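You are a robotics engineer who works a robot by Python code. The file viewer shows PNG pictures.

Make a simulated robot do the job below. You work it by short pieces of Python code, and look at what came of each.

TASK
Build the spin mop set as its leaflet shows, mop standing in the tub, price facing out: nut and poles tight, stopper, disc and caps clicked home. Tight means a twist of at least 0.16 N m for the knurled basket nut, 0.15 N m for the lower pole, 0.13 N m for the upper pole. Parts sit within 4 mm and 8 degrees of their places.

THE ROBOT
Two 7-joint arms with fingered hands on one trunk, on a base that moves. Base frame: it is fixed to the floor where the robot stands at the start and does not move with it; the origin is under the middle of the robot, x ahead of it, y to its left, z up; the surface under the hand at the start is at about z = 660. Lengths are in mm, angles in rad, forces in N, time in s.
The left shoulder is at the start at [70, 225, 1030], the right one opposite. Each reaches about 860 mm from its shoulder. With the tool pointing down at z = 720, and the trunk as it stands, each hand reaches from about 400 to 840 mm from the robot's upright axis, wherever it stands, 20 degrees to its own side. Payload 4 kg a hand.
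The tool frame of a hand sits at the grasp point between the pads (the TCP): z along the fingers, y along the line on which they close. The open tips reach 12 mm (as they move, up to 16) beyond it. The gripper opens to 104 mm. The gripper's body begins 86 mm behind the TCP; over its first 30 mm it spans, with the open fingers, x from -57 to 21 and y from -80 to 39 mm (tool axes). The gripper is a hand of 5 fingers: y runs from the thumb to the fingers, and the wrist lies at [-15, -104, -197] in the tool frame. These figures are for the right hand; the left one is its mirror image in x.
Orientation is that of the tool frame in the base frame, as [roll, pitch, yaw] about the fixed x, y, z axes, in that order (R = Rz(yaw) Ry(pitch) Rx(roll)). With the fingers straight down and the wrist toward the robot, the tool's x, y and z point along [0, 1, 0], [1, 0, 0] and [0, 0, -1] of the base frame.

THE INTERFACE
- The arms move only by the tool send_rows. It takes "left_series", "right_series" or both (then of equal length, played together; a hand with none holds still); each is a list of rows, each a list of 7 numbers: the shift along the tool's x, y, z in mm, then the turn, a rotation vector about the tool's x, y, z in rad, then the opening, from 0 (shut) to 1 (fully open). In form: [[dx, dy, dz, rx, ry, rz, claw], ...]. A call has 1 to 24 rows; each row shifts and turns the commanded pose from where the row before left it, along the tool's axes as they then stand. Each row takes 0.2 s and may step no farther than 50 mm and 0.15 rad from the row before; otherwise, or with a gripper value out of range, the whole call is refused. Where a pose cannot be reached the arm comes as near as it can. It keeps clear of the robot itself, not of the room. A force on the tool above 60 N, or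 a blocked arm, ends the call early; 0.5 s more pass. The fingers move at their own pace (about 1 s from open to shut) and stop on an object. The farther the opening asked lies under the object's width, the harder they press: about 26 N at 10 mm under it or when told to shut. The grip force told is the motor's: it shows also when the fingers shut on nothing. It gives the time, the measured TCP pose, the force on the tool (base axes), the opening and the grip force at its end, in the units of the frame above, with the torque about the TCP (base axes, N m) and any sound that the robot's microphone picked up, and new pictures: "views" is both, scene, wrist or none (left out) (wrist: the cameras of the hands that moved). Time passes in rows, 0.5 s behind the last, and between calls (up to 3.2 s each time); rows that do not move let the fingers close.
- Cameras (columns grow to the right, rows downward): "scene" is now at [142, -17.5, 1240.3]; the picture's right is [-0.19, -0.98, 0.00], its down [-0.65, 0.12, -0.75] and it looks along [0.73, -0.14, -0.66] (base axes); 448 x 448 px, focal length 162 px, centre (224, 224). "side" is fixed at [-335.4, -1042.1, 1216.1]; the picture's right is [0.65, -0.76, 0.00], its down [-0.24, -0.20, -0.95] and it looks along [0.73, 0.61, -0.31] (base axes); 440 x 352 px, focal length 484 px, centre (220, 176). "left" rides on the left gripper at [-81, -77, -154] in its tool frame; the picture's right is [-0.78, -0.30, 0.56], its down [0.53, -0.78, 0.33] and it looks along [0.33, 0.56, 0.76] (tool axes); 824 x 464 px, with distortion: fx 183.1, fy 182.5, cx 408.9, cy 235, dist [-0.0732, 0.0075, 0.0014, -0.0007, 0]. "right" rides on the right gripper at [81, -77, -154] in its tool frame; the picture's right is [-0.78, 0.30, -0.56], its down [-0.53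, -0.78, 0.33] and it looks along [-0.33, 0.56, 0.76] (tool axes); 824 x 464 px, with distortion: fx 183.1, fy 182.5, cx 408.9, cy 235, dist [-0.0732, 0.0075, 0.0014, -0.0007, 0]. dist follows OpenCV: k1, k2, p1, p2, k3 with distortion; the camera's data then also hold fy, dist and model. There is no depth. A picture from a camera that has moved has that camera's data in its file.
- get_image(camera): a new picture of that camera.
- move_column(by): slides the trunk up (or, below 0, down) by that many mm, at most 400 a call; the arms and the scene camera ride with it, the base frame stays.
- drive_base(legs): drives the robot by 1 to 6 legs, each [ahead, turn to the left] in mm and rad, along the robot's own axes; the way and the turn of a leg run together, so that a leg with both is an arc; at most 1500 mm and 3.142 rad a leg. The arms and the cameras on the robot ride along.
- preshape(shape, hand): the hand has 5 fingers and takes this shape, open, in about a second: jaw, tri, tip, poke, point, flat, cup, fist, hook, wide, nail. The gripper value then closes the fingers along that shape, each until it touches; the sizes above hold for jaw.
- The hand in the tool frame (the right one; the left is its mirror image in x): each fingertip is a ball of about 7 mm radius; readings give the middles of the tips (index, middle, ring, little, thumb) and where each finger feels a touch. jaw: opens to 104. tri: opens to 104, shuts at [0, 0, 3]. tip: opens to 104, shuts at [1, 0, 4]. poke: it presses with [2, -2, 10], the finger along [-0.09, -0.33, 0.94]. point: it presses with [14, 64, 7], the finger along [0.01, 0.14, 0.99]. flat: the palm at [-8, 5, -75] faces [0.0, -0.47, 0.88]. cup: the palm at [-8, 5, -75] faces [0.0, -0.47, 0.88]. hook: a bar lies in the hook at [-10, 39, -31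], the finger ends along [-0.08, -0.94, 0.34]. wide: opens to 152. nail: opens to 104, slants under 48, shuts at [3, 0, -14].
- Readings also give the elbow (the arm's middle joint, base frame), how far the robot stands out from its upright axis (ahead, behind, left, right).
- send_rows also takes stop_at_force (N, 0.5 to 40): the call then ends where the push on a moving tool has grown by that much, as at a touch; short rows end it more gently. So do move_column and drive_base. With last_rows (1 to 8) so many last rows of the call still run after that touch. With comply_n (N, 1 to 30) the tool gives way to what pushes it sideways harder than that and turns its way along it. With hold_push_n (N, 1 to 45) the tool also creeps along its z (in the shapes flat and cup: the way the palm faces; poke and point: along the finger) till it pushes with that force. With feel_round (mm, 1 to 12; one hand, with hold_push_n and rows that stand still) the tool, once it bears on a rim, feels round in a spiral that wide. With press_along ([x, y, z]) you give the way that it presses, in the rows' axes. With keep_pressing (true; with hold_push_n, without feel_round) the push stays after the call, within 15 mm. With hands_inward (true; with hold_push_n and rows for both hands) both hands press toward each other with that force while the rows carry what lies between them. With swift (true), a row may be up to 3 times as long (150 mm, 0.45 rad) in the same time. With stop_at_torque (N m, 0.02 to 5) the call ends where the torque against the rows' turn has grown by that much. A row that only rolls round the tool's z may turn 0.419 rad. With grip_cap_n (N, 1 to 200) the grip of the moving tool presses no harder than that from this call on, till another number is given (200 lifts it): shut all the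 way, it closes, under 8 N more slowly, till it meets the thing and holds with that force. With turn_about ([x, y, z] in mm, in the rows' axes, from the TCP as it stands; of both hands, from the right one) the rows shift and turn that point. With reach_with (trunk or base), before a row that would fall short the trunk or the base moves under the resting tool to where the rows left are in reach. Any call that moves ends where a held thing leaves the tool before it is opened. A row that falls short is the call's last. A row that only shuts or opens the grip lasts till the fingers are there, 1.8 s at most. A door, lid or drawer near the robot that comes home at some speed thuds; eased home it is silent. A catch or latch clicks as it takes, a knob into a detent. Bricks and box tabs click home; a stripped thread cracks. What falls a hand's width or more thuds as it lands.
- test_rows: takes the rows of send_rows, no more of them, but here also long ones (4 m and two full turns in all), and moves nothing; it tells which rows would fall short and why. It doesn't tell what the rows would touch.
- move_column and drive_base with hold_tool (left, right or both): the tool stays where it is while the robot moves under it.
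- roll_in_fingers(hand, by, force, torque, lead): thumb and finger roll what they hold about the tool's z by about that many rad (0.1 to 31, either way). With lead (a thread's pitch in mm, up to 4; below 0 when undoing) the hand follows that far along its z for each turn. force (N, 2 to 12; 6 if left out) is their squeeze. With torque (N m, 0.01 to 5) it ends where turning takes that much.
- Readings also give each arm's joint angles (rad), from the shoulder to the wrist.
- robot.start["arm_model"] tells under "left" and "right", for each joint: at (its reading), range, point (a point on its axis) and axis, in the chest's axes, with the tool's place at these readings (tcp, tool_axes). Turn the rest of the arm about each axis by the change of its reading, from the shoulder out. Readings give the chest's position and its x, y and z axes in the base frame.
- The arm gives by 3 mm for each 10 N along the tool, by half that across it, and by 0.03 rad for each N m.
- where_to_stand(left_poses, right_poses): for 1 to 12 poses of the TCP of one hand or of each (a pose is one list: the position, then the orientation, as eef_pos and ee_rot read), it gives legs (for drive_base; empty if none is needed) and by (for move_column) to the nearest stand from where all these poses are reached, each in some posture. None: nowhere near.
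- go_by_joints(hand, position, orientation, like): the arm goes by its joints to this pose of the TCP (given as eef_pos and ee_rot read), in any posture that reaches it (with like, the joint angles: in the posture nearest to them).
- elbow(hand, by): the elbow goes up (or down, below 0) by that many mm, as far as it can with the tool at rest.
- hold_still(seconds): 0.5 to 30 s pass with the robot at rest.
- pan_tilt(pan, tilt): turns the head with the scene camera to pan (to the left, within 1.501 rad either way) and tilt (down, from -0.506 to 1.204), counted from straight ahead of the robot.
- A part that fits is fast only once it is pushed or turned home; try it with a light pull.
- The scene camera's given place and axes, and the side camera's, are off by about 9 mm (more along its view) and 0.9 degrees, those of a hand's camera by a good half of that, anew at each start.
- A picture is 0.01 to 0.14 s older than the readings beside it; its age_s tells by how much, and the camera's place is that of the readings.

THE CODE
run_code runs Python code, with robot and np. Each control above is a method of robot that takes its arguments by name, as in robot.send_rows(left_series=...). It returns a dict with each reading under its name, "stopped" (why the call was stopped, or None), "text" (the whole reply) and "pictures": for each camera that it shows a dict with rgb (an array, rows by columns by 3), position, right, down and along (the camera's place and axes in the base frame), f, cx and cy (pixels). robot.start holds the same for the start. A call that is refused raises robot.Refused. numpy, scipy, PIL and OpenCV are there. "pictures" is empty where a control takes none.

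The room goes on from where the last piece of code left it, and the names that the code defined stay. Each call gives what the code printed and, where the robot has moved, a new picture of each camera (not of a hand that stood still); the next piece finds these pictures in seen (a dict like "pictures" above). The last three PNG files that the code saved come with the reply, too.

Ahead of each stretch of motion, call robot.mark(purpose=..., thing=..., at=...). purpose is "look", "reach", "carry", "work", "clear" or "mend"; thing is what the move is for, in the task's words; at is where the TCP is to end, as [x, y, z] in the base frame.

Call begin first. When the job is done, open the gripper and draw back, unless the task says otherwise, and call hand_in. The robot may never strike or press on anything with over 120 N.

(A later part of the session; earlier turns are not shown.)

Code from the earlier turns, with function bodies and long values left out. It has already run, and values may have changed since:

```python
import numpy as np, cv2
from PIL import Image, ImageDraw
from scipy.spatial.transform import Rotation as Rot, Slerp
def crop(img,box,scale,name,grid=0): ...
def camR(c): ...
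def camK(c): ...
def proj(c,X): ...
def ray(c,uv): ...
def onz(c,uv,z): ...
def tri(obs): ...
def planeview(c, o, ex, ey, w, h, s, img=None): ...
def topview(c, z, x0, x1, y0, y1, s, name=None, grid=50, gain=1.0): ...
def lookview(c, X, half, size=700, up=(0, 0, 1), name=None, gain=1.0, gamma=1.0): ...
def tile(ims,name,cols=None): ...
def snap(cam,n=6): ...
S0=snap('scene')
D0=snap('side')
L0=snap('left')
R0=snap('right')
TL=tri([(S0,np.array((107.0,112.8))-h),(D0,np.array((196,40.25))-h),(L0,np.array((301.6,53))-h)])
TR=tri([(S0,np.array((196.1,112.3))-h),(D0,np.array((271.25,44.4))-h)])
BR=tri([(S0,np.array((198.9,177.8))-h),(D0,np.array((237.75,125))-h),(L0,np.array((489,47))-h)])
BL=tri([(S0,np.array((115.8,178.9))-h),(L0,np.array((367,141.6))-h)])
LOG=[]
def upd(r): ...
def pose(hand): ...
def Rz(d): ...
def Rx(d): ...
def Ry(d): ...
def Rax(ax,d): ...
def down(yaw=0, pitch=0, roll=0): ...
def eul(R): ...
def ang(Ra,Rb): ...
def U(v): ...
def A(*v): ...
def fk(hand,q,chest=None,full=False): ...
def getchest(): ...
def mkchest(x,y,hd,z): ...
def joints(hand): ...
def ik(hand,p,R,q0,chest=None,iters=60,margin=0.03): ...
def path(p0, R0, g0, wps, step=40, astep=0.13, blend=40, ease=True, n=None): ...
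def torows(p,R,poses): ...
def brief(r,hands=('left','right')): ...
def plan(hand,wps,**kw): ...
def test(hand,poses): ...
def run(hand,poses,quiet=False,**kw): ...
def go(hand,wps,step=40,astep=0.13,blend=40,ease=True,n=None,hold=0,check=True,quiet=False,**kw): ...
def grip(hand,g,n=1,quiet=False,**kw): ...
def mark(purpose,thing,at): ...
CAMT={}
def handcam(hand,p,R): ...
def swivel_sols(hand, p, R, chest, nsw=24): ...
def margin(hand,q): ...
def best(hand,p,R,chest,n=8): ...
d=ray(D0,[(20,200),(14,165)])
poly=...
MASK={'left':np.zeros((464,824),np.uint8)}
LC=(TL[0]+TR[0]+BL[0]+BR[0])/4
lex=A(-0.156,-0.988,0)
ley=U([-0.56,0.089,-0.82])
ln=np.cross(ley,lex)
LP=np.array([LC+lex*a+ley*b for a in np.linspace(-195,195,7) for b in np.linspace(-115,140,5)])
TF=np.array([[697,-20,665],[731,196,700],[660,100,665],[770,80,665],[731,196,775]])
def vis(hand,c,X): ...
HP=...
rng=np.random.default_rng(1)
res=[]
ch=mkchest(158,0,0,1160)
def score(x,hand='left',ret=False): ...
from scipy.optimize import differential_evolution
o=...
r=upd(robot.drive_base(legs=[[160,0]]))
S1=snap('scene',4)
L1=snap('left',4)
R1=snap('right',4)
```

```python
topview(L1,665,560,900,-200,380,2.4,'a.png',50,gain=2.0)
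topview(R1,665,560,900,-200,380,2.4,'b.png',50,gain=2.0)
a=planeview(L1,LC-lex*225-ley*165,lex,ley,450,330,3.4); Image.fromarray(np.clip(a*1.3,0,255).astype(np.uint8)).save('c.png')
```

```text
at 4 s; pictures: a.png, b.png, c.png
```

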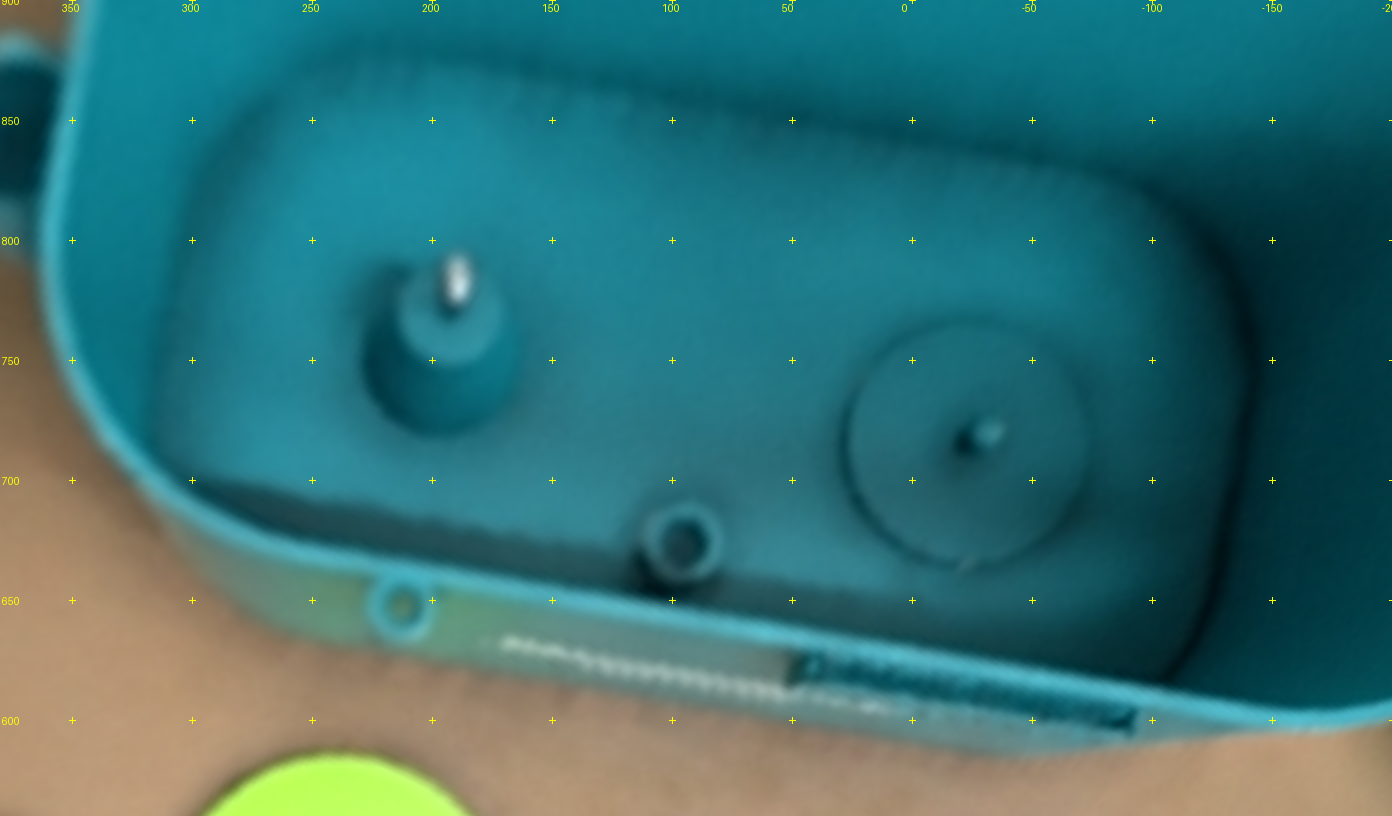

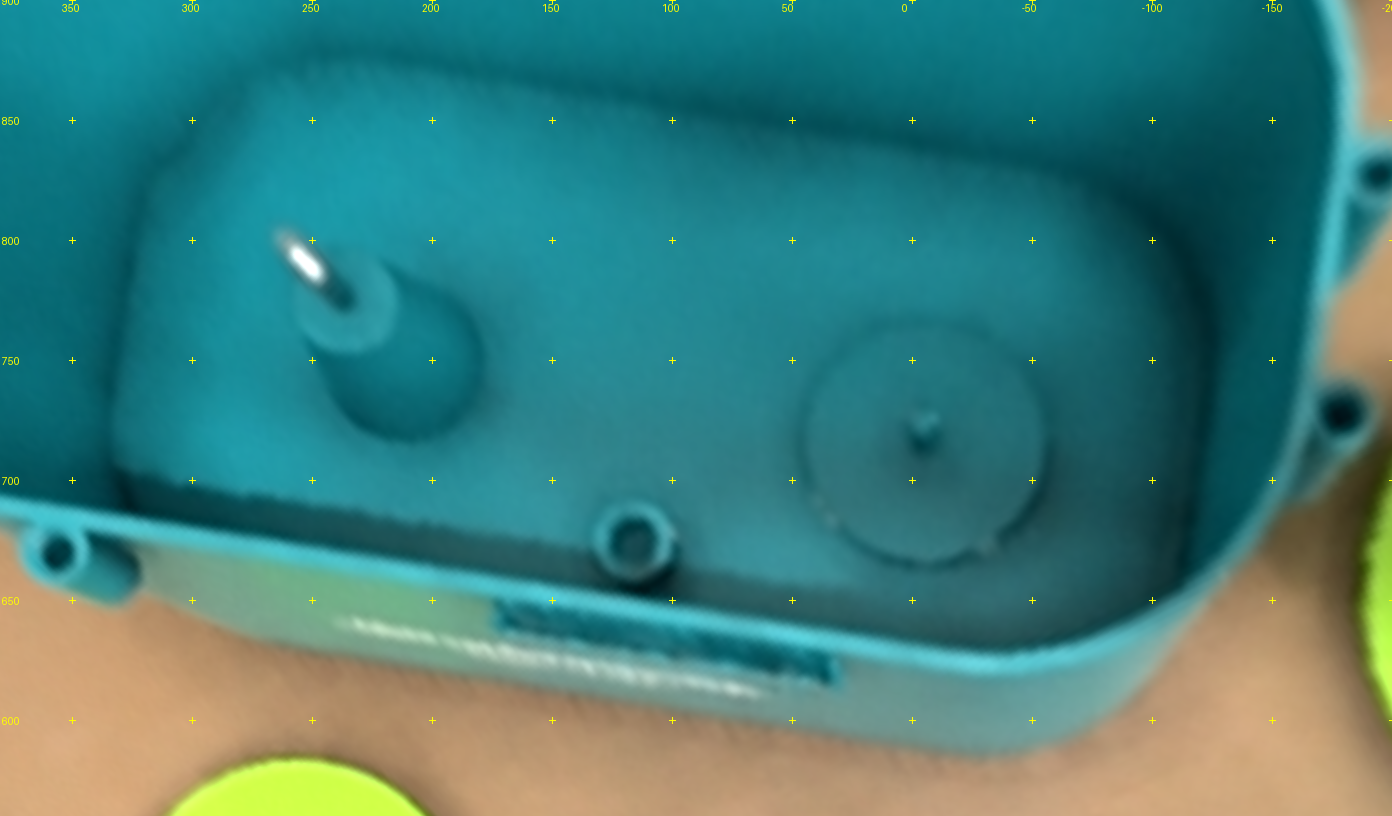

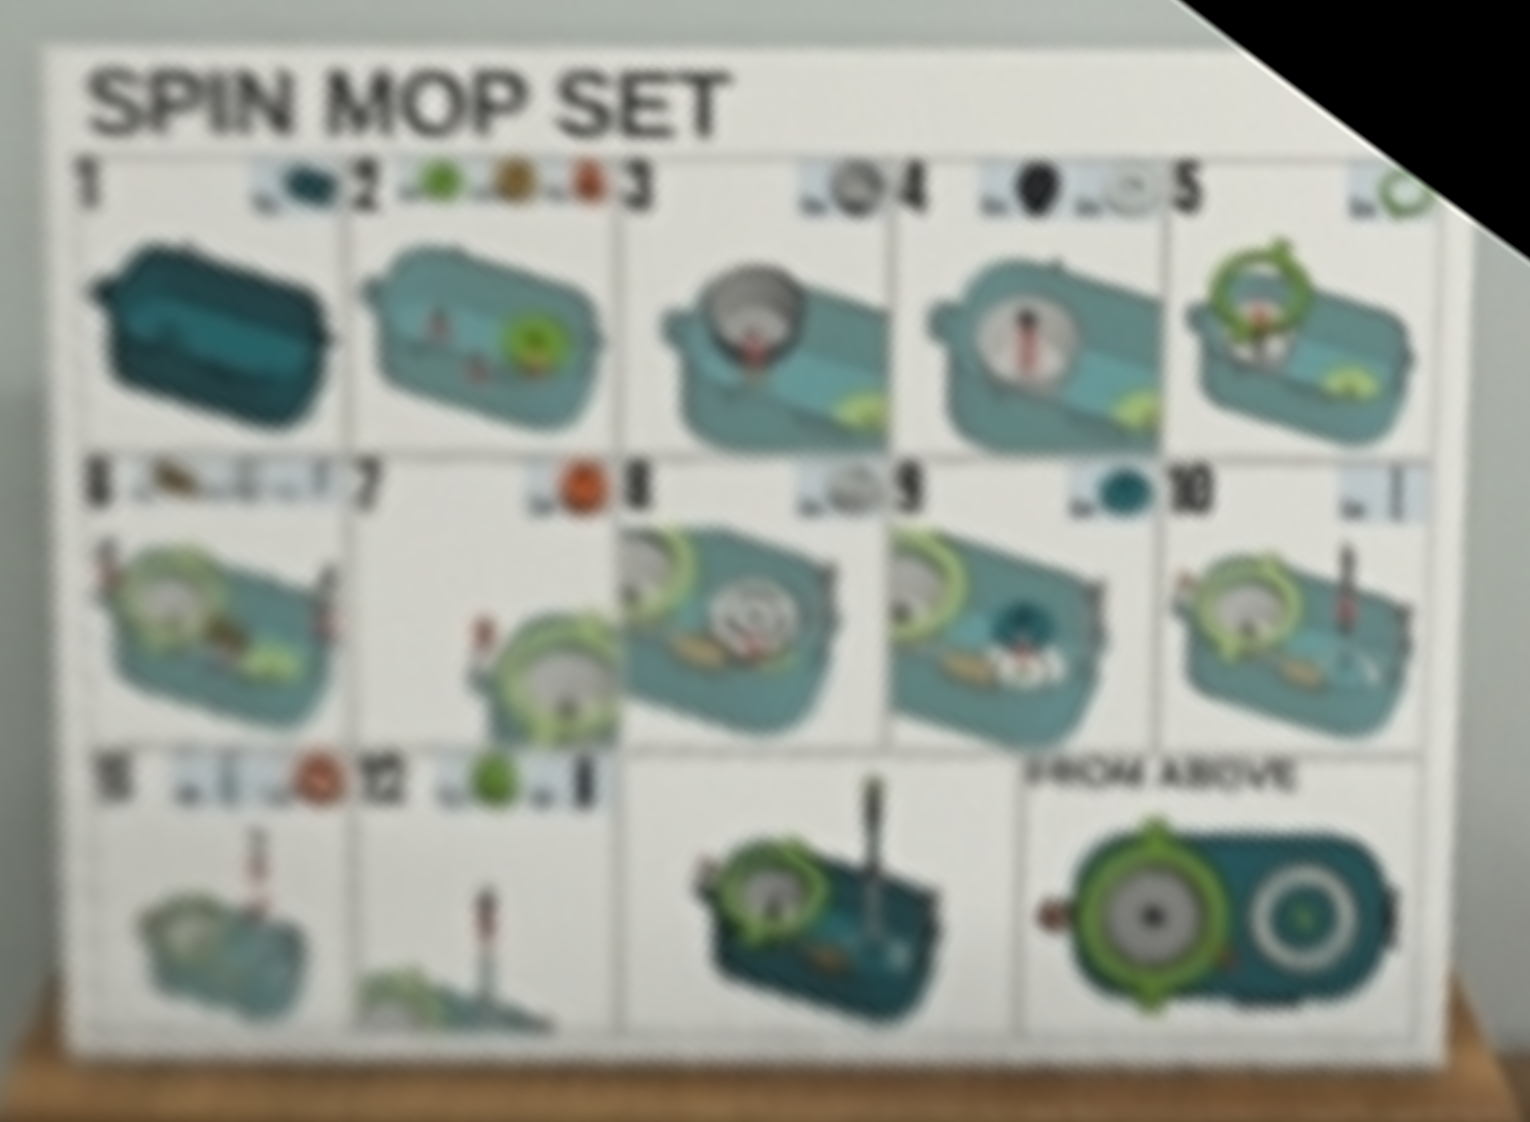

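```python
def dleaf(H):
    d=H-LC; a=np.maximum(np.abs(d@lex)-215,0); b=np.maximum(np.abs(d@ley)-155,0); n=d@ln
    return np.where((a==0)&(b==0),n,np.sqrt(a*a+b*b+np.maximum(n,0)**2))
WT=np.array([ (3.0 if (a<70 and b>60) else 1.0) for a in np.linspace(-195,195,7) for b in np.linspace(-115,140,5)])
HP2=np.r_[HP,[[0,30,-80],[-20,-30,-90],[50,-20,-100],[0,-60,-60]]]
def score(x,hand='left',ret=False):
    yaw,pit,rol=x[:3]; R=down(yaw,pit,rol); cp=x[3:]; p=cp-R@CAMT[hand][0]
    H=HP2@R.T+p
    pen=max(0,55-dleaf(H).min())/20+max(0,930-H[:,2].min())/20
    c=handcam(hand,p,R); ok,uv=vis(hand,c,LP)
    rs=np.minimum(np.linalg.norm(proj(c,LP+lex)-uv,axis=1),np.linalg.norm(proj(c,LP+ley)-uv,axis=1))*ok
    rs=np.minimum(rs,1.5)
    w=p+R@A(15,-104,-197); pen+=max(0,np.linalg.norm(w-A(230,225,1160))-600)/100
    s=(rs*WT).sum()/WT.sum()-0.02*(~ok).sum()-pen
    if ret: return s,p,R,ok.sum(),rs.reshape(7,5).T
    return s
for seed in (0,1,2):
    o=differential_evolution(lambda x:-score(x),[(-30,80),(-10,70),(-50,40),(750,980),(100,380),(950,1200)],seed=seed,maxiter=70,popsize=14,polish=False)
    s=score(o.x,'left',True); print(o.x,s[0],s[1],s[3],best('left',s[1],s[2],ch,5)); print(s[4])
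```

```text
[ -12.36   52.45    1.56  812.76  319.79 1040.79] 0.8731851799393302 [ 995.57  368.38 1010.03] 32 (array([ 1.36,  0.75, -1.54,  0.85,  1.05,  0.2 ,  0.46]), np.float64(0.49581619751945305))
[[0.42 0.44 0.46 0.51 0.56 0.63 0.77]
 [0.53 0.56 0.6  0.66 0.73 0.83 1.24]
 [0.68 0.73 0.79 0.87 0.96 1.24 1.5 ]
 [0.79 0.93 1.04 1.12 1.34 1.5  0.  ]
 [0.91 1.08 1.22 1.45 1.5  0.   0.  ]]
[ -16.23   53.54    9.    817.4   257.5  1061.76] 0.8481481738490394 [ 999.26  314.52 1041.65] 31 (array([ 1.2 ,  0.69, -1.12,  1.02, -0.25, -0.1 ,  1.38]), np.float64(0.6732922362544259))
[[0.   0.46 0.48 0.52 0.58 0.66 0.77]
 [0.56 0.59 0.63 0.69 0.77 0.87 1.16]
 [0.63 0.75 0.84 0.93 1.04 1.26 1.5 ]
 [0.71 0.87 1.04 1.19 1.38 1.5  0.  ]
 [0.81 1.02 1.24 1.5  1.5  0.   0.  ]]
[ -22.04   42.18   15.64  834.61  258.12 1131.16] 0.8702838743694605 [1012.35  316.7  1089.91] 32 (array([ 1.23,  0.52, -0.67,  0.91,  0.95, -0.5 , -0.29]), np.float64(0.5584808492021891))
[[0.53 0.56 0.6  0.64 0.7  0.76 0.86]
 [0.59 0.68 0.74 0.8  0.87 0.95 1.25]
 [0.64 0.76 0.88 0.98 1.06 1.29 1.5 ]
 [0.7  0.84 0.98 1.11 1.32 1.5  0.  ]
 [0.78 0.94 1.11 1.39 1.5  0.   0.  ]]
at 4 s; pictures: none, as the robot has not moved
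```

```python
Rl=down(-22,42,15); pl=A(1006,312,1086)
ps=plan('left',[(pl,Rl,1.0)])
print(len(ps),[round(dleaf(HP2@R.T+p).min()) for p,R,g in ps]); t_=test('left',ps); print(t_)
if 'fall short' not in t_.split('\n')[0] or 'no' in t_[:20]:
    mark('look','leaflet',pl); run('left',ps)
    L2=snap('left',8)
    a=planeview(L2,LC-lex*225-ley*165,lex,ley,450,330,3.6); Image.fromarray(np.clip(a*1.2,0,255).astype(np.uint8)).save('c.png')
```

```text
11 [342, 313, 284, 255, 227, 199, 171, 143, 116, 89, 75]
every row is in reach
left fingertips at the last pose, as now bent (base frame): [[1048.0, 290.0, 1121.0], [1053.0, 306.0, 1124.0], [1055.0, 322.0, 1131.0], [1042.0, 337.0, 1146.0], [968.0, 328.0, 1045.0]]
  | left joints allow a turn about the tool's z of: [0.698, -1.92]
left p [1006.7, 311.5, 1086.2] z [0.694, -0.002, -0.72] yaw -21.8 F [-0.6, 0.5, 0.5] T [-0.06, 0.0, -0.02] gap 103.8 gf 0.1
    q [1.162, 0.504, -0.543, 0.977, 0.86, -0.56, -0.288] elbow [508.8, 372.7, 1058.8] t 6.9 chest [161.1, 0.6, 1159.3]
at 7 s; pictures: scene, left, side, c.png
```

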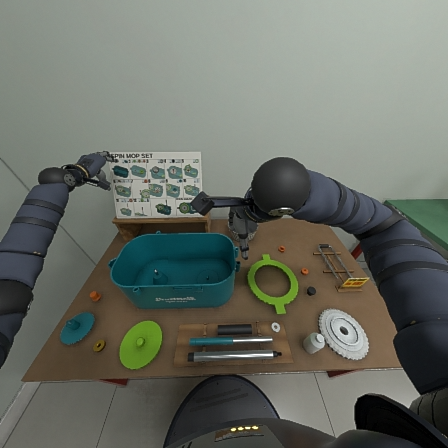

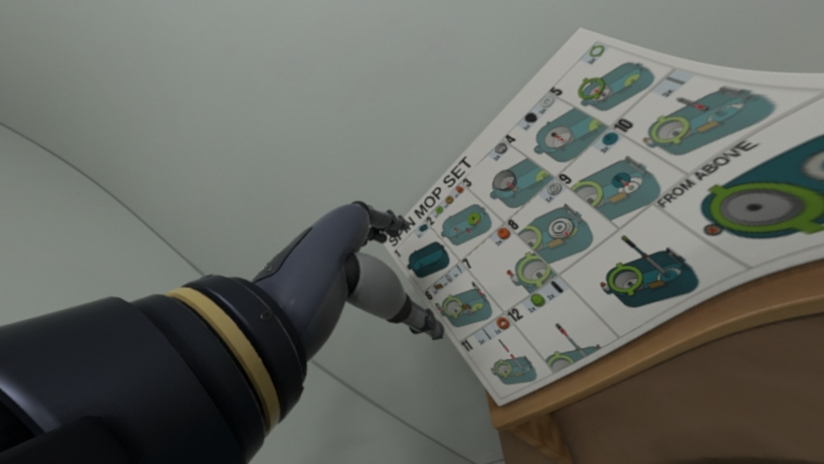

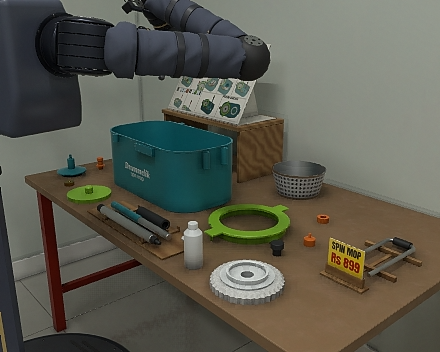

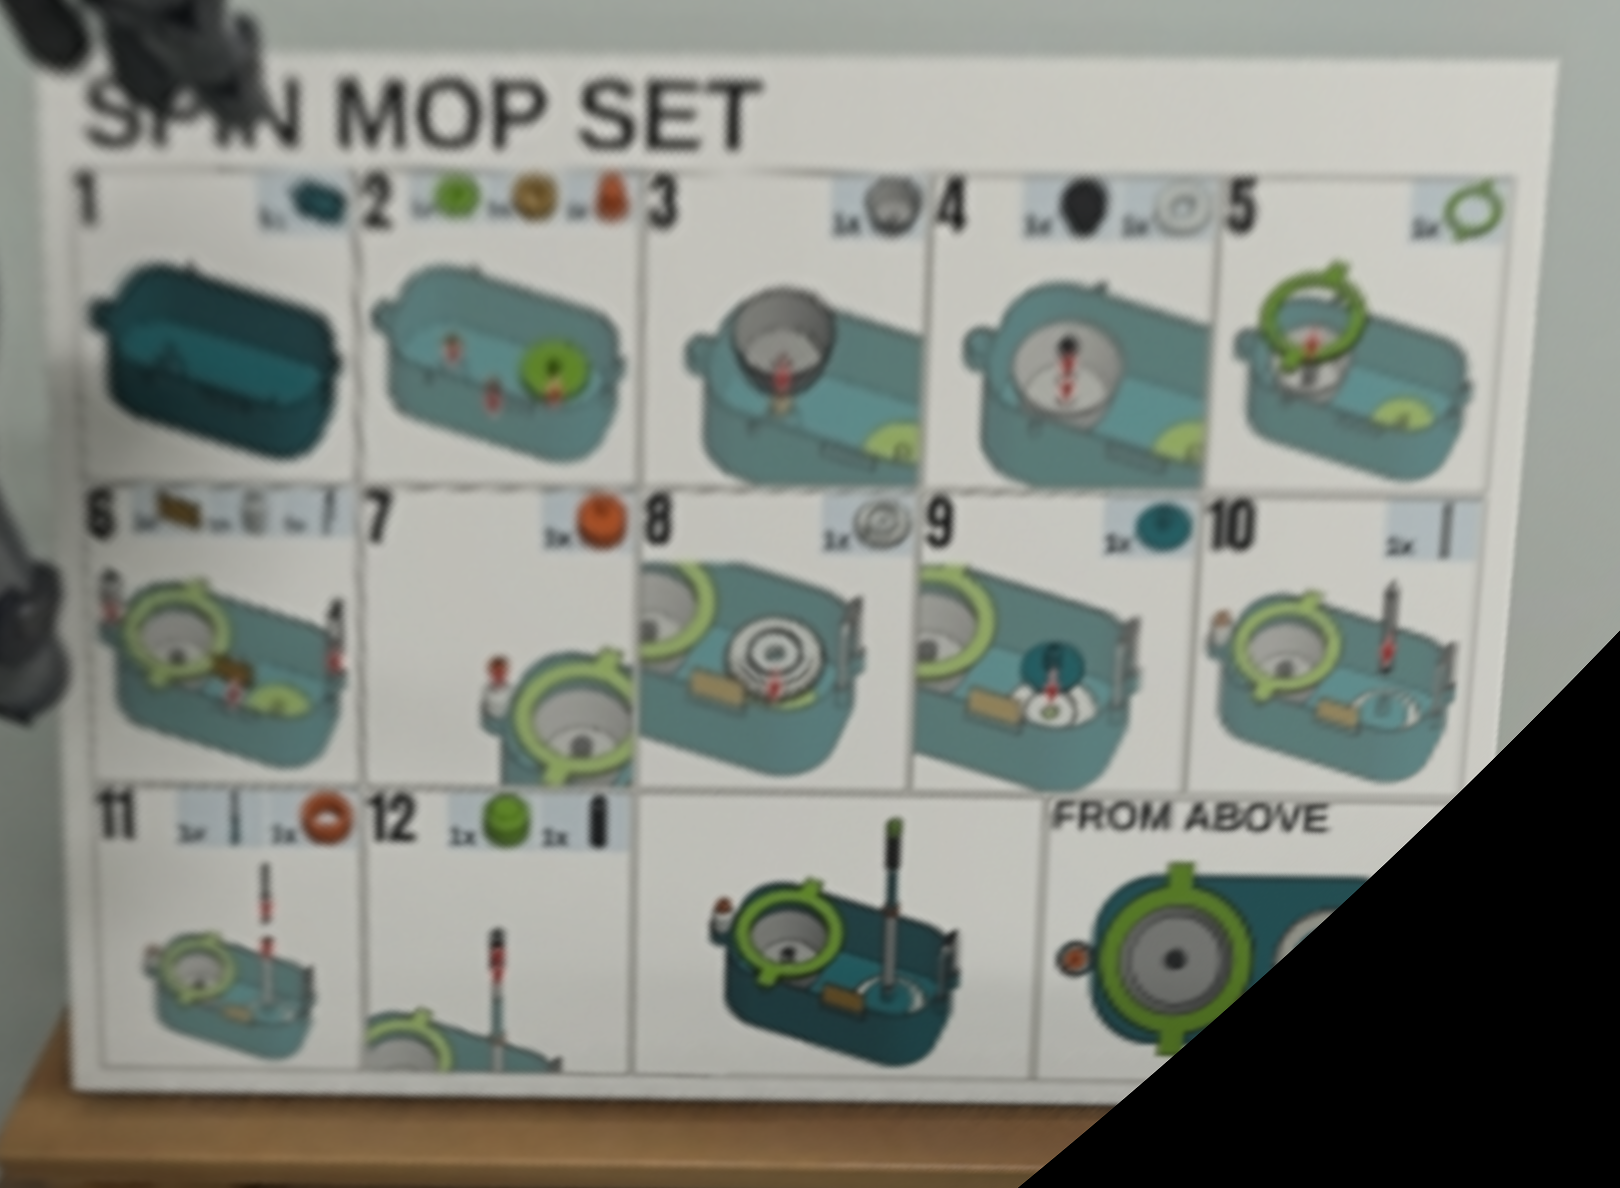

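```python
L2=snap('left',20)
def sharp(im,s=1.0,k=1.0):
    im=np.asarray(im,np.float32); return im+k*(im-cv2.GaussianBlur(im,(0,0),s))
img=sharp(L2['rgb'],1.0,1.2)
def leaf(x0,y0,w,h,s,name):
    a=planeview(L2,LC+lex*(x0/3.6-225)+ley*(y0/3.6-165),lex,ley,w/3.6,h/3.6,s,img); Image.fromarray(np.clip(a*1.2,0,255).astype(np.uint8)).save(name)
leaf(80,780,560,300,10,'a.png'); leaf(640,780,760,310,7.5,'b.png'); leaf(80,480,840,310,7,'c.png')
```

```text
at 7 s; pictures: a.png, b.png, c.png
```

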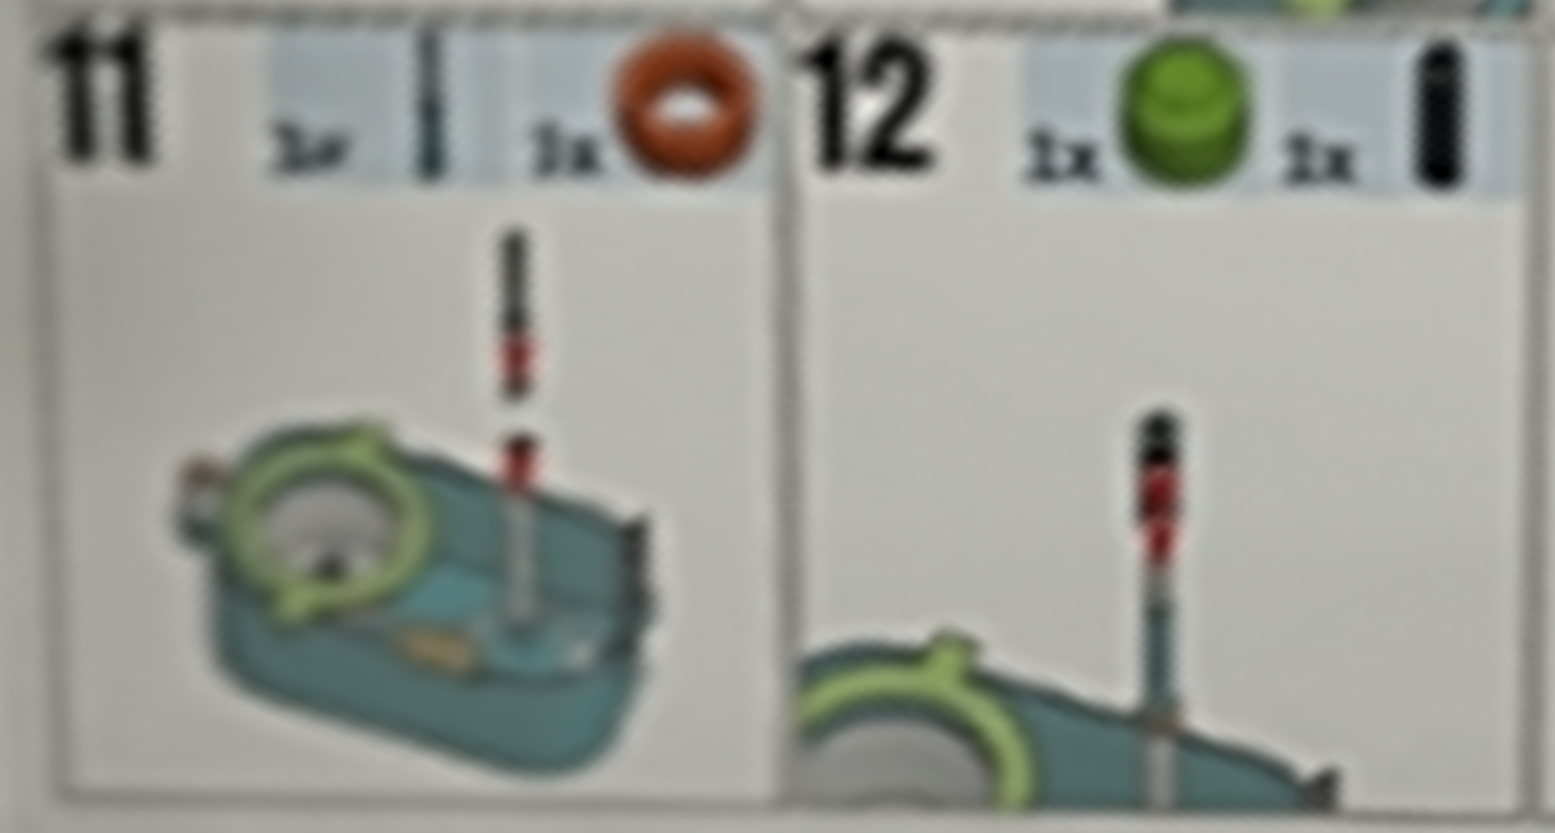

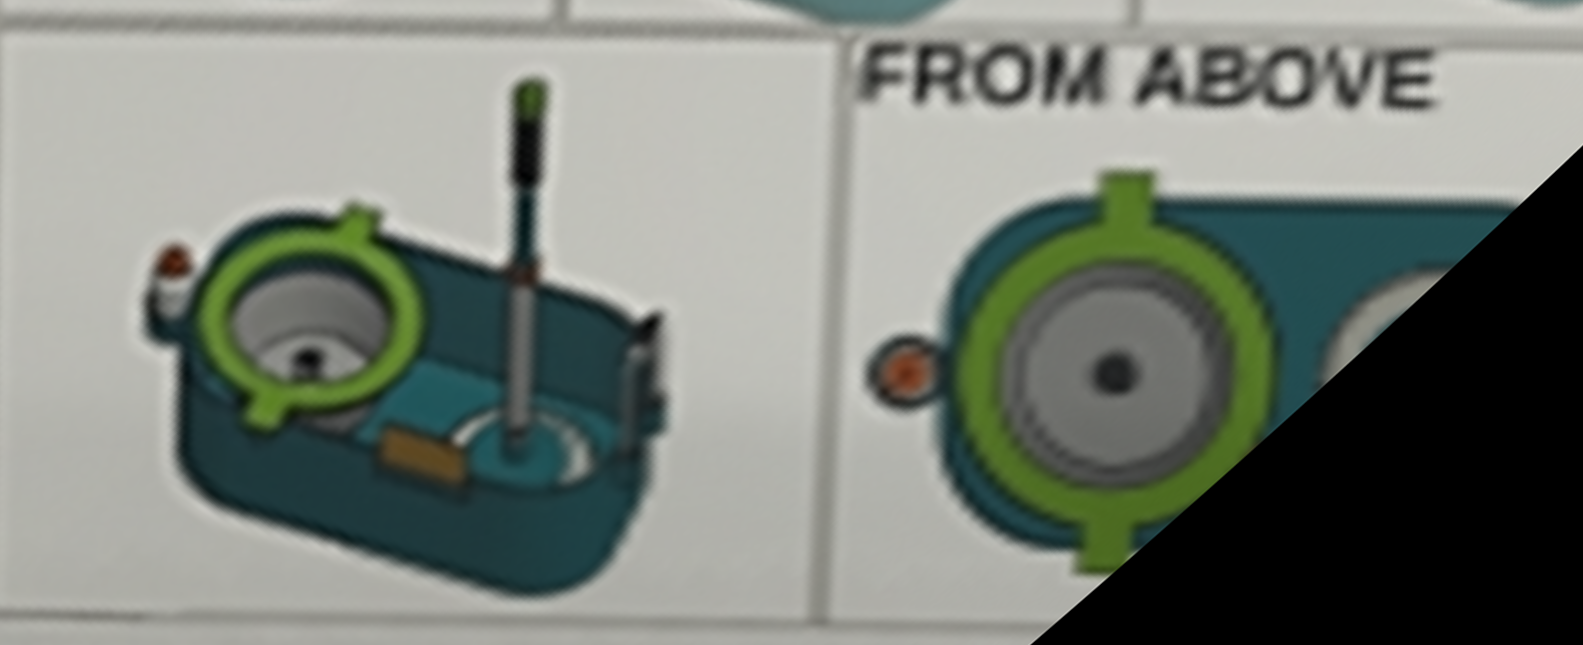

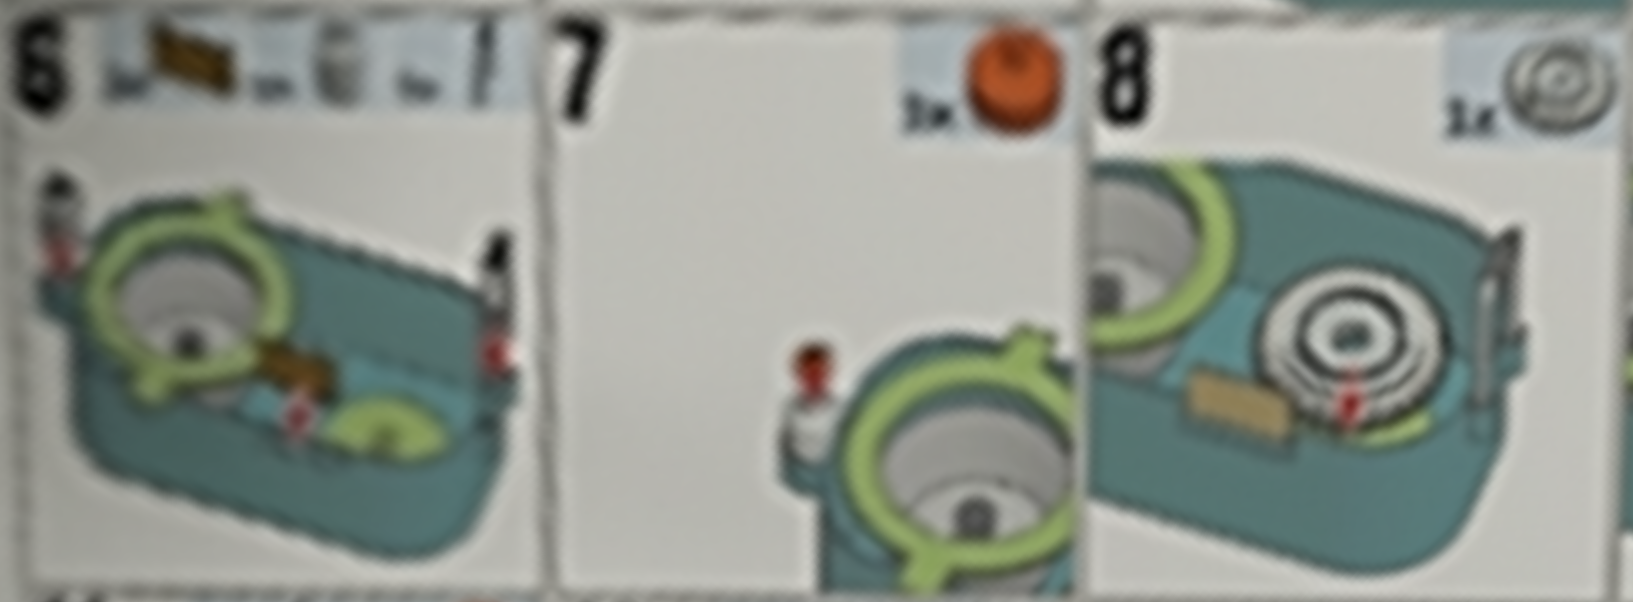

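```python
lib4=r'''
from scipy.optimize import least_squares
from scipy import ndimage as ndi
VIEWS={}
CAL={k:np.zeros(8) for k in ('left','right','scene','side')}
def addview(name,c,cam,tool=None):
    v=dict(c); v['cam']=cam; v['tool']=tool; v['own']=np.zeros(6); v['raw']=(np.array(c['position'],float),camR(c),c['cx'],c['cy']); v['name']=name
    VIEWS[name]=v; return V(name)
def applycal(v,cal,own):
    p,M,cx,cy=v['raw']; c=dict(v)
    c['position']=p+M@cal[:3]+own[:3]
    M=Rot.from_rotvec(own[3:]/1000).as_matrix()@M@Rot.from_rotvec(cal[3:6]/1000).as_matrix()
    c['right'],c['down'],c['along']=M.T; c['cx']=cx+cal[6]-0.5; c['cy']=cy+cal[7]-0.5
    return c
def V(name):
    v=VIEWS[name]; return applycal(v,CAL[v['cam']],v['own'])
def shot(name,cam,n=5):
    c=snap(cam,n); return addview(name,c,cam,pose(cam) if cam in ('left','right') else None)
def circ(C,n=72,ax=(0,0,1),a0=0,a1=360):
    ax=U(ax); e1=np.cross([0,1,0],ax) if abs(ax[1])<0.9 else np.cross(ax,[0,0,1]); e1=U(e1); e2=np.cross(ax,e1)
    t=np.radians(np.linspace(a0,a1,n,endpoint=(a1-a0)<360))
    return np.array(C[:3])+C[3]*(np.cos(t)[:,None]*e1+np.sin(t)[:,None]*e2)
def samp(img,uv):
    return np.stack([ndi.map_coordinates(img[...,k],[uv[...,1],uv[...,0]],order=3,mode='nearest',prefilter=False) for k in range(img.shape[2])],-1)
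def edges(c,C,rng=2.0,n=60,a0=0,a1=360,ax=(0,0,1),w=None,minmag=1.5,usemask=True):
    X=circ(C,n,ax,a0,a1); uv=proj(c,X); X2=np.array(C[:3])+(X-np.array(C[:3]))@Rax(ax,0.5).T
    t=proj(c,X2)-uv; t/=np.linalg.norm(t,axis=1,keepdims=True)+1e-12; nn=np.stack([t[:,1],-t[:,0]],1)
    nn*=np.sign(((uv-proj(c,C[:3]))*nn).sum(1))[:,None]
    s=np.arange(-rng-0.3,rng+0.31,0.1); pts=uv[:,None]+nn[:,None]*s[None,:,None]
    img=np.asarray(c['rgb'],np.float32); H,W=img.shape[:2]
    pr=samp(img,pts); g=np.gradient(pr,0.1,axis=1)
    m=np.linalg.norm(g,axis=2) if w is None else g@np.array(w,float)
    i=m.argmax(1); ok=(i>1)&(i<len(s)-2)&(m.max(1)>minmag)
    e=pts[np.arange(len(i)),i]; ok&=(e[:,0]>2)&(e[:,0]<W-3)&(e[:,1]>2)&(e[:,1]<H-3)
    if usemask and c.get('cam') in MASK:
        ii=np.clip(e,0,[W-1,H-1]).astype(int); ok&=MASK[c['cam']][ii[:,1],ii[:,0]]==0
    return e[ok]
def cres(c,C,e,ax=(0,0,1)):
    d=ray(c,e); o=np.array(c['position']); ax=U(ax); t=((np.array(C[:3])-o)@ax)/(d@ax); X=o+d*t[:,None]-np.array(C[:3])
    Y=np.array(C[:3])+X/np.linalg.norm(X,axis=1,keepdims=True)*C[3]
    uv=proj(c,Y); tt=proj(c,Y+0.05*np.cross(ax,X/np.linalg.norm(X,axis=1,keepdims=True)))-uv; tt/=np.linalg.norm(tt,axis=1,keepdims=True)
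    return (e-uv)[:,0]*tt[:,1]-(e-uv)[:,1]*tt[:,0]
def fit1(c,C,rngs=(4,2.5,1.5),free=(0,1,3),ax=(0,0,1),**kw):
    C=np.array(C,float); free=list(free)
    for rg in rngs:
        e=edges(c,C,rg,ax=ax,**kw)
        if len(e)<6: return C,e,9
        def f(x): D=C.copy(); D[free]=x; return cres(c,D,e,ax)
        o=least_squares(f,C[free],loss='cauchy',f_scale=0.3); C[free]=o.x
    r=f(o.x); k=np.abs(r)<0.6
    return C,e[k],float(np.sqrt(np.mean(r[k]**2))) if k.any() else 9
def over(c,X,half,size=400,circs=(),pts=(),lines=(),epts=None,gain=1.3,up=(0,0,1),label='',gamma=1.0):
    v=lookview(c,X,half,size,up=up,gain=gain,gamma=gamma); im=Image.fromarray(v['rgb'].astype(np.uint8)); d=ImageDraw.Draw(im)
    for C in circs:
        for u in proj(v,circ(C[:4],60,C[4] if len(C)>4 else (0,0,1))): d.point(tuple(u),fill=(255,0,255)); d.point((u[0]+1,u[1]),fill=(255,0,255))
    for p in pts:
        u=proj(v,p)[0]; d.line([(u[0]-4,u[1]),(u[0]+4,u[1])],fill=(255,255,0)); d.line([(u[0],u[1]-4),(u[0],u[1]+4)],fill=(255,255,0))
    for L in lines:
        L=np.array(L,float)
        for a,b in zip(L[:-1],L[1:]):
            for u in proj(v,np.linspace(a,b,max(2,int(np.linalg.norm(proj(v,a)-proj(v,b))/6)%3000))): d.point(tuple(u),fill=(255,0,255)); d.point((u[0]+1,u[1]),fill=(255,0,255))
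    if epts is not None and len(epts):
        for u in proj(v,np.array(c['position'])+100*ray(c,epts)): d.ellipse([u[0]-1,u[1]-1,u[0]+1,u[1]+1],fill=(255,255,0))
    d.text((3,3),label or c.get('name',''),fill=(255,255,0)); im.v=v
    return im
'''
open('lib4.py','w').write(lib4); exec(lib4)
def tp(r,h): return np.array(r[h+'_eef_pos'],float),Rot.from_euler('xyz',r[h+'_ee_rot']).as_matrix()
addview('S0',S0,'scene');addview('D0',D0,'side');addview('L0',L0,'left',tp(robot.start,'left'));addview('R0',R0,'right',tp(robot.start,'right'))
addview('S1',S1,'scene');addview('L1',L1,'left',tp(LOG[1],'left'));addview('R1',R1,'right',tp(LOG[1],'right'));addview('L2',L2,'left',tp(LOG[2],'left'))
for n in ('L0','L1','L2','R0','R1'):
    v=VIEWS[n]; p,R=v['tool']; print(n,R.T@(v['raw'][0]-p),np.degrees(Rot.from_matrix(CAMT[v['cam']][1].T@R.T@v['raw'][1]).as_rotvec()))
topview(V('S1'),670,300,1050,-800,650,1.1,'a.png',100,gain=1.3)
topview(V('R1'),670,300,1050,-800,650,1.1,'b.png',100,gain=1.3)
topview(V('L1'),670,300,1050,-800,650,1.1,'c.png',100,gain=1.3)
```

```text
L0 [ -82.44  -78.11 -154.37] [-0.  0.  0.]
L1 [ -83.49  -76.64 -154.27] [ 0.01 -0.1  -0.05]
L2 [ -82.74  -76.97 -154.28] [-0.   -0.08 -0.1 ]
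R0 [  79.92  -75.14 -154.62] [ 0.  0. -0.]
R1 [  81.46  -77.7  -153.72] [-0.02 -0.01 -0.05]
at 7 s; pictures: a.png, b.png, c.png
```

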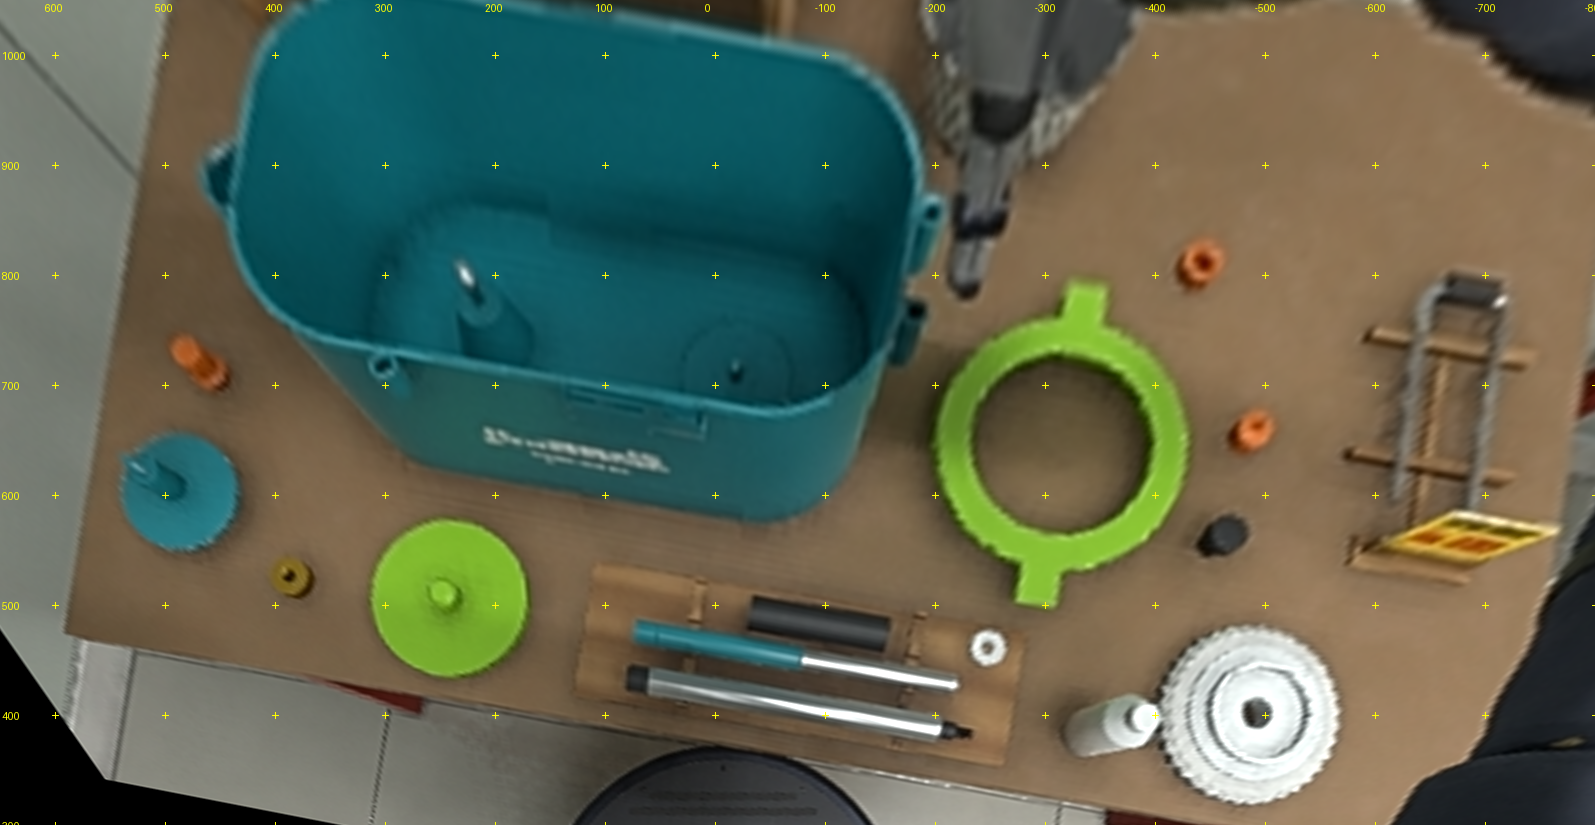

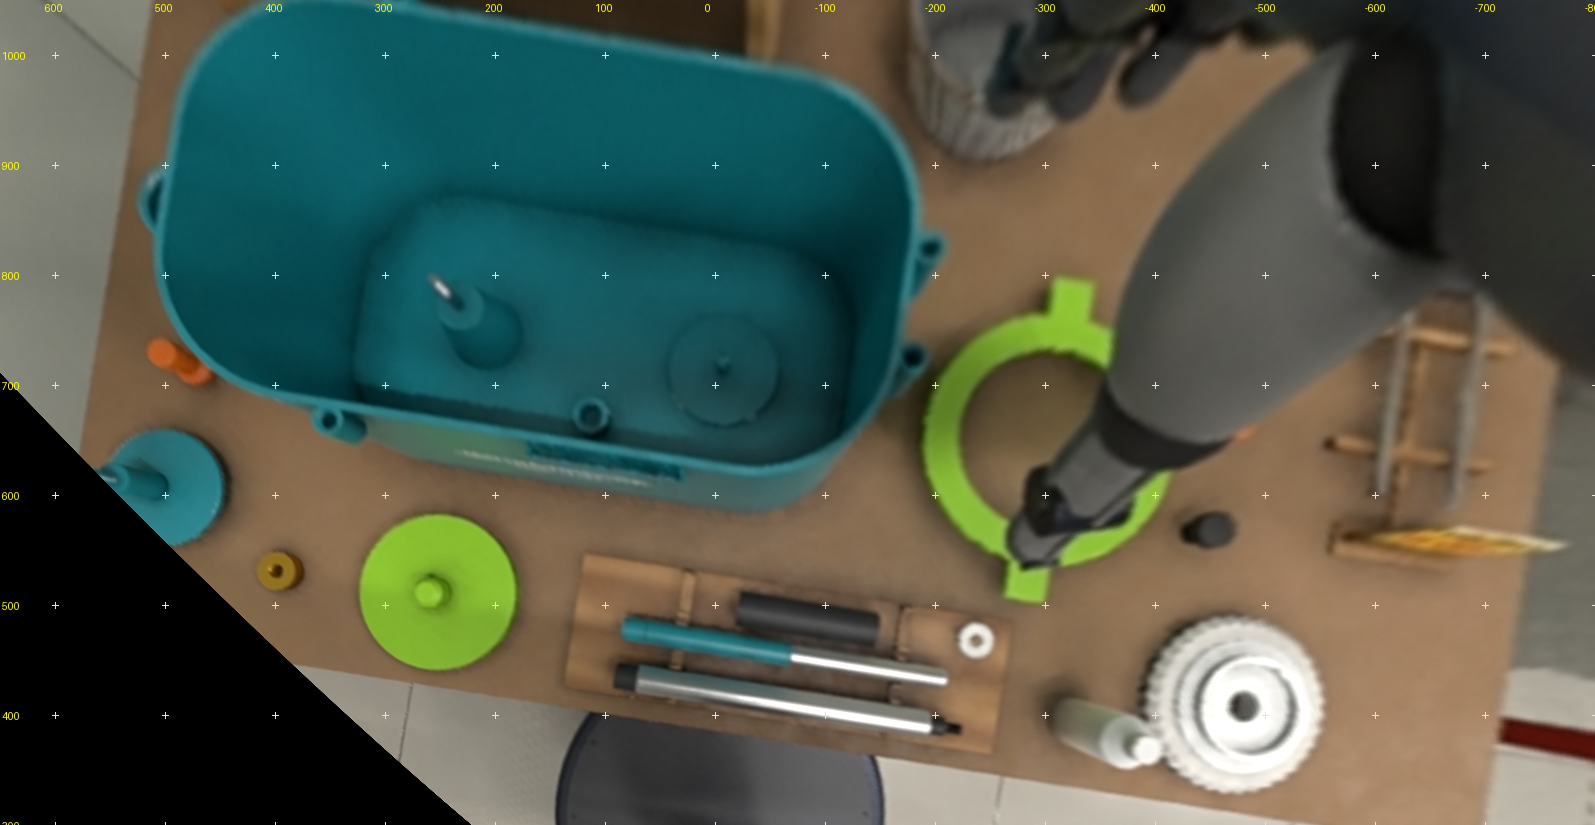

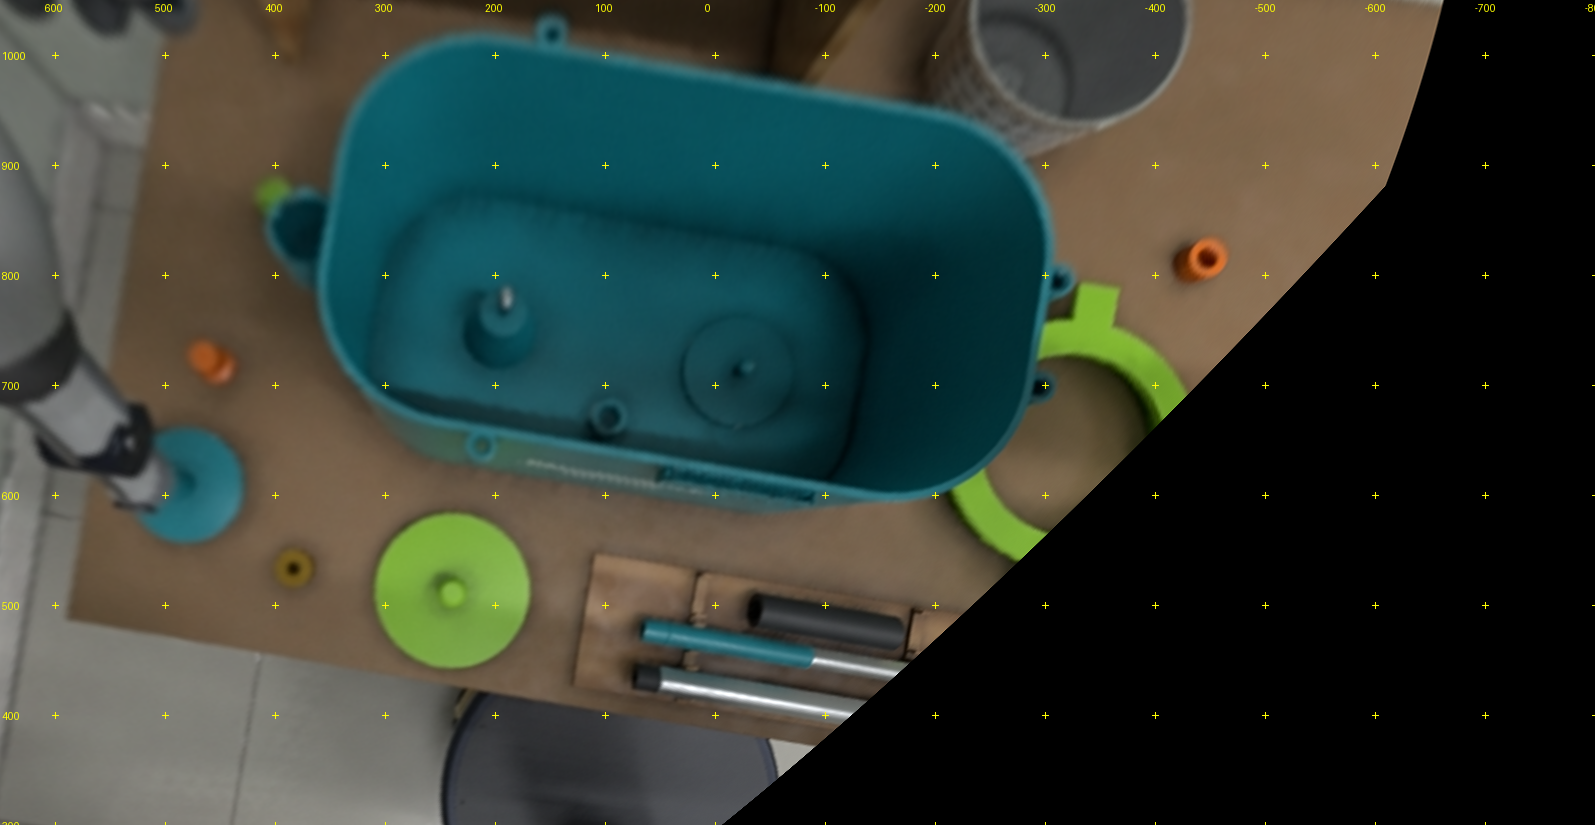

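```python
MOUNT={'left':A(-82.6,-77.1,-154.3),'right':A(81.0,-76.7,-154.1)}
_addview=addview
def addview(name,c,cam,tool=None):
    _addview(name,c,cam,tool); v=VIEWS[name]
    if tool is not None:
        p,M,cx,cy=v['raw']; v['raw']=((p+tool[0]+tool[1]@MOUNT[cam])/2,M,cx,cy)
    return V(name)
for n in ('L0','L1','L2','R0','R1'):
    v=VIEWS[n]; addview(n,{'L0':L0,'L1':L1,'L2':L2,'R0':R0,'R1':R1}[n],v['cam'],v['tool'])
F={'plate':A(511,243,674,70),'bush':A(531,387,672,16),'disc':A(607,486,674,52),'ringo':A(640,-305,692,108),'ringi':A(640,-305,692,80),'washer':A(465,-242,669,15),
   'seat':A(712,-15,675,50),'collar':A(805,-432,680,17),'mophole':A(402,-475,695,13)}
def search(c,C,rad=14,w=None):
    best_=None; img=cv2.GaussianBlur(np.asarray(c['rgb'],np.float32),(0,0),0.6)
    for dx in np.arange(-rad,rad+1,2.):
        for dy in np.arange(-rad,rad+1,2.):
            D=C+A(dx,dy,0,0); a=proj(c,circ(D-A(0,0,0,2),36)); b=proj(c,circ(D+A(0,0,0,2),36))
            a=np.clip(a,0,[img.shape[1]-1,img.shape[0]-1]); b=np.clip(b,0,[img.shape[1]-1,img.shape[0]-1])
            ia=cv2.remap(img,a[:,:1].astype(np.float32),a[:,1:].astype(np.float32),cv2.INTER_LINEAR)[:,0]; ib=cv2.remap(img,b[:,:1].astype(np.float32),b[:,1:].astype(np.float32),cv2.INTER_LINEAR)[:,0]
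            s=np.sqrt(np.linalg.norm(ia-ib,axis=1)).sum()
            if best_ is None or s>best_[0]: best_=(s,D)
    return best_[1]
OBS={}
ims=[]
names=['S0','S1','L0','L1','R0','R1','D0']
for f,C in F.items():
    for n in names:
        c=V(n); D=search(c,C); D,e,rms=fit1(c,D,rngs=(1.5,1.0)); OBS[(f,n)]=e
        ims.append(over(c,D[:3],C[3]*1.5+6,200,epts=e,label='%s %s %.2f %d'%(f,n,rms,len(e))))
tile(ims[:35],'a.png',7); tile(ims[35:],'b.png',7)
```

```text
<string>:41: RuntimeWarning: invalid value encountered in divide
at 7 s; pictures: a.png, b.png
```

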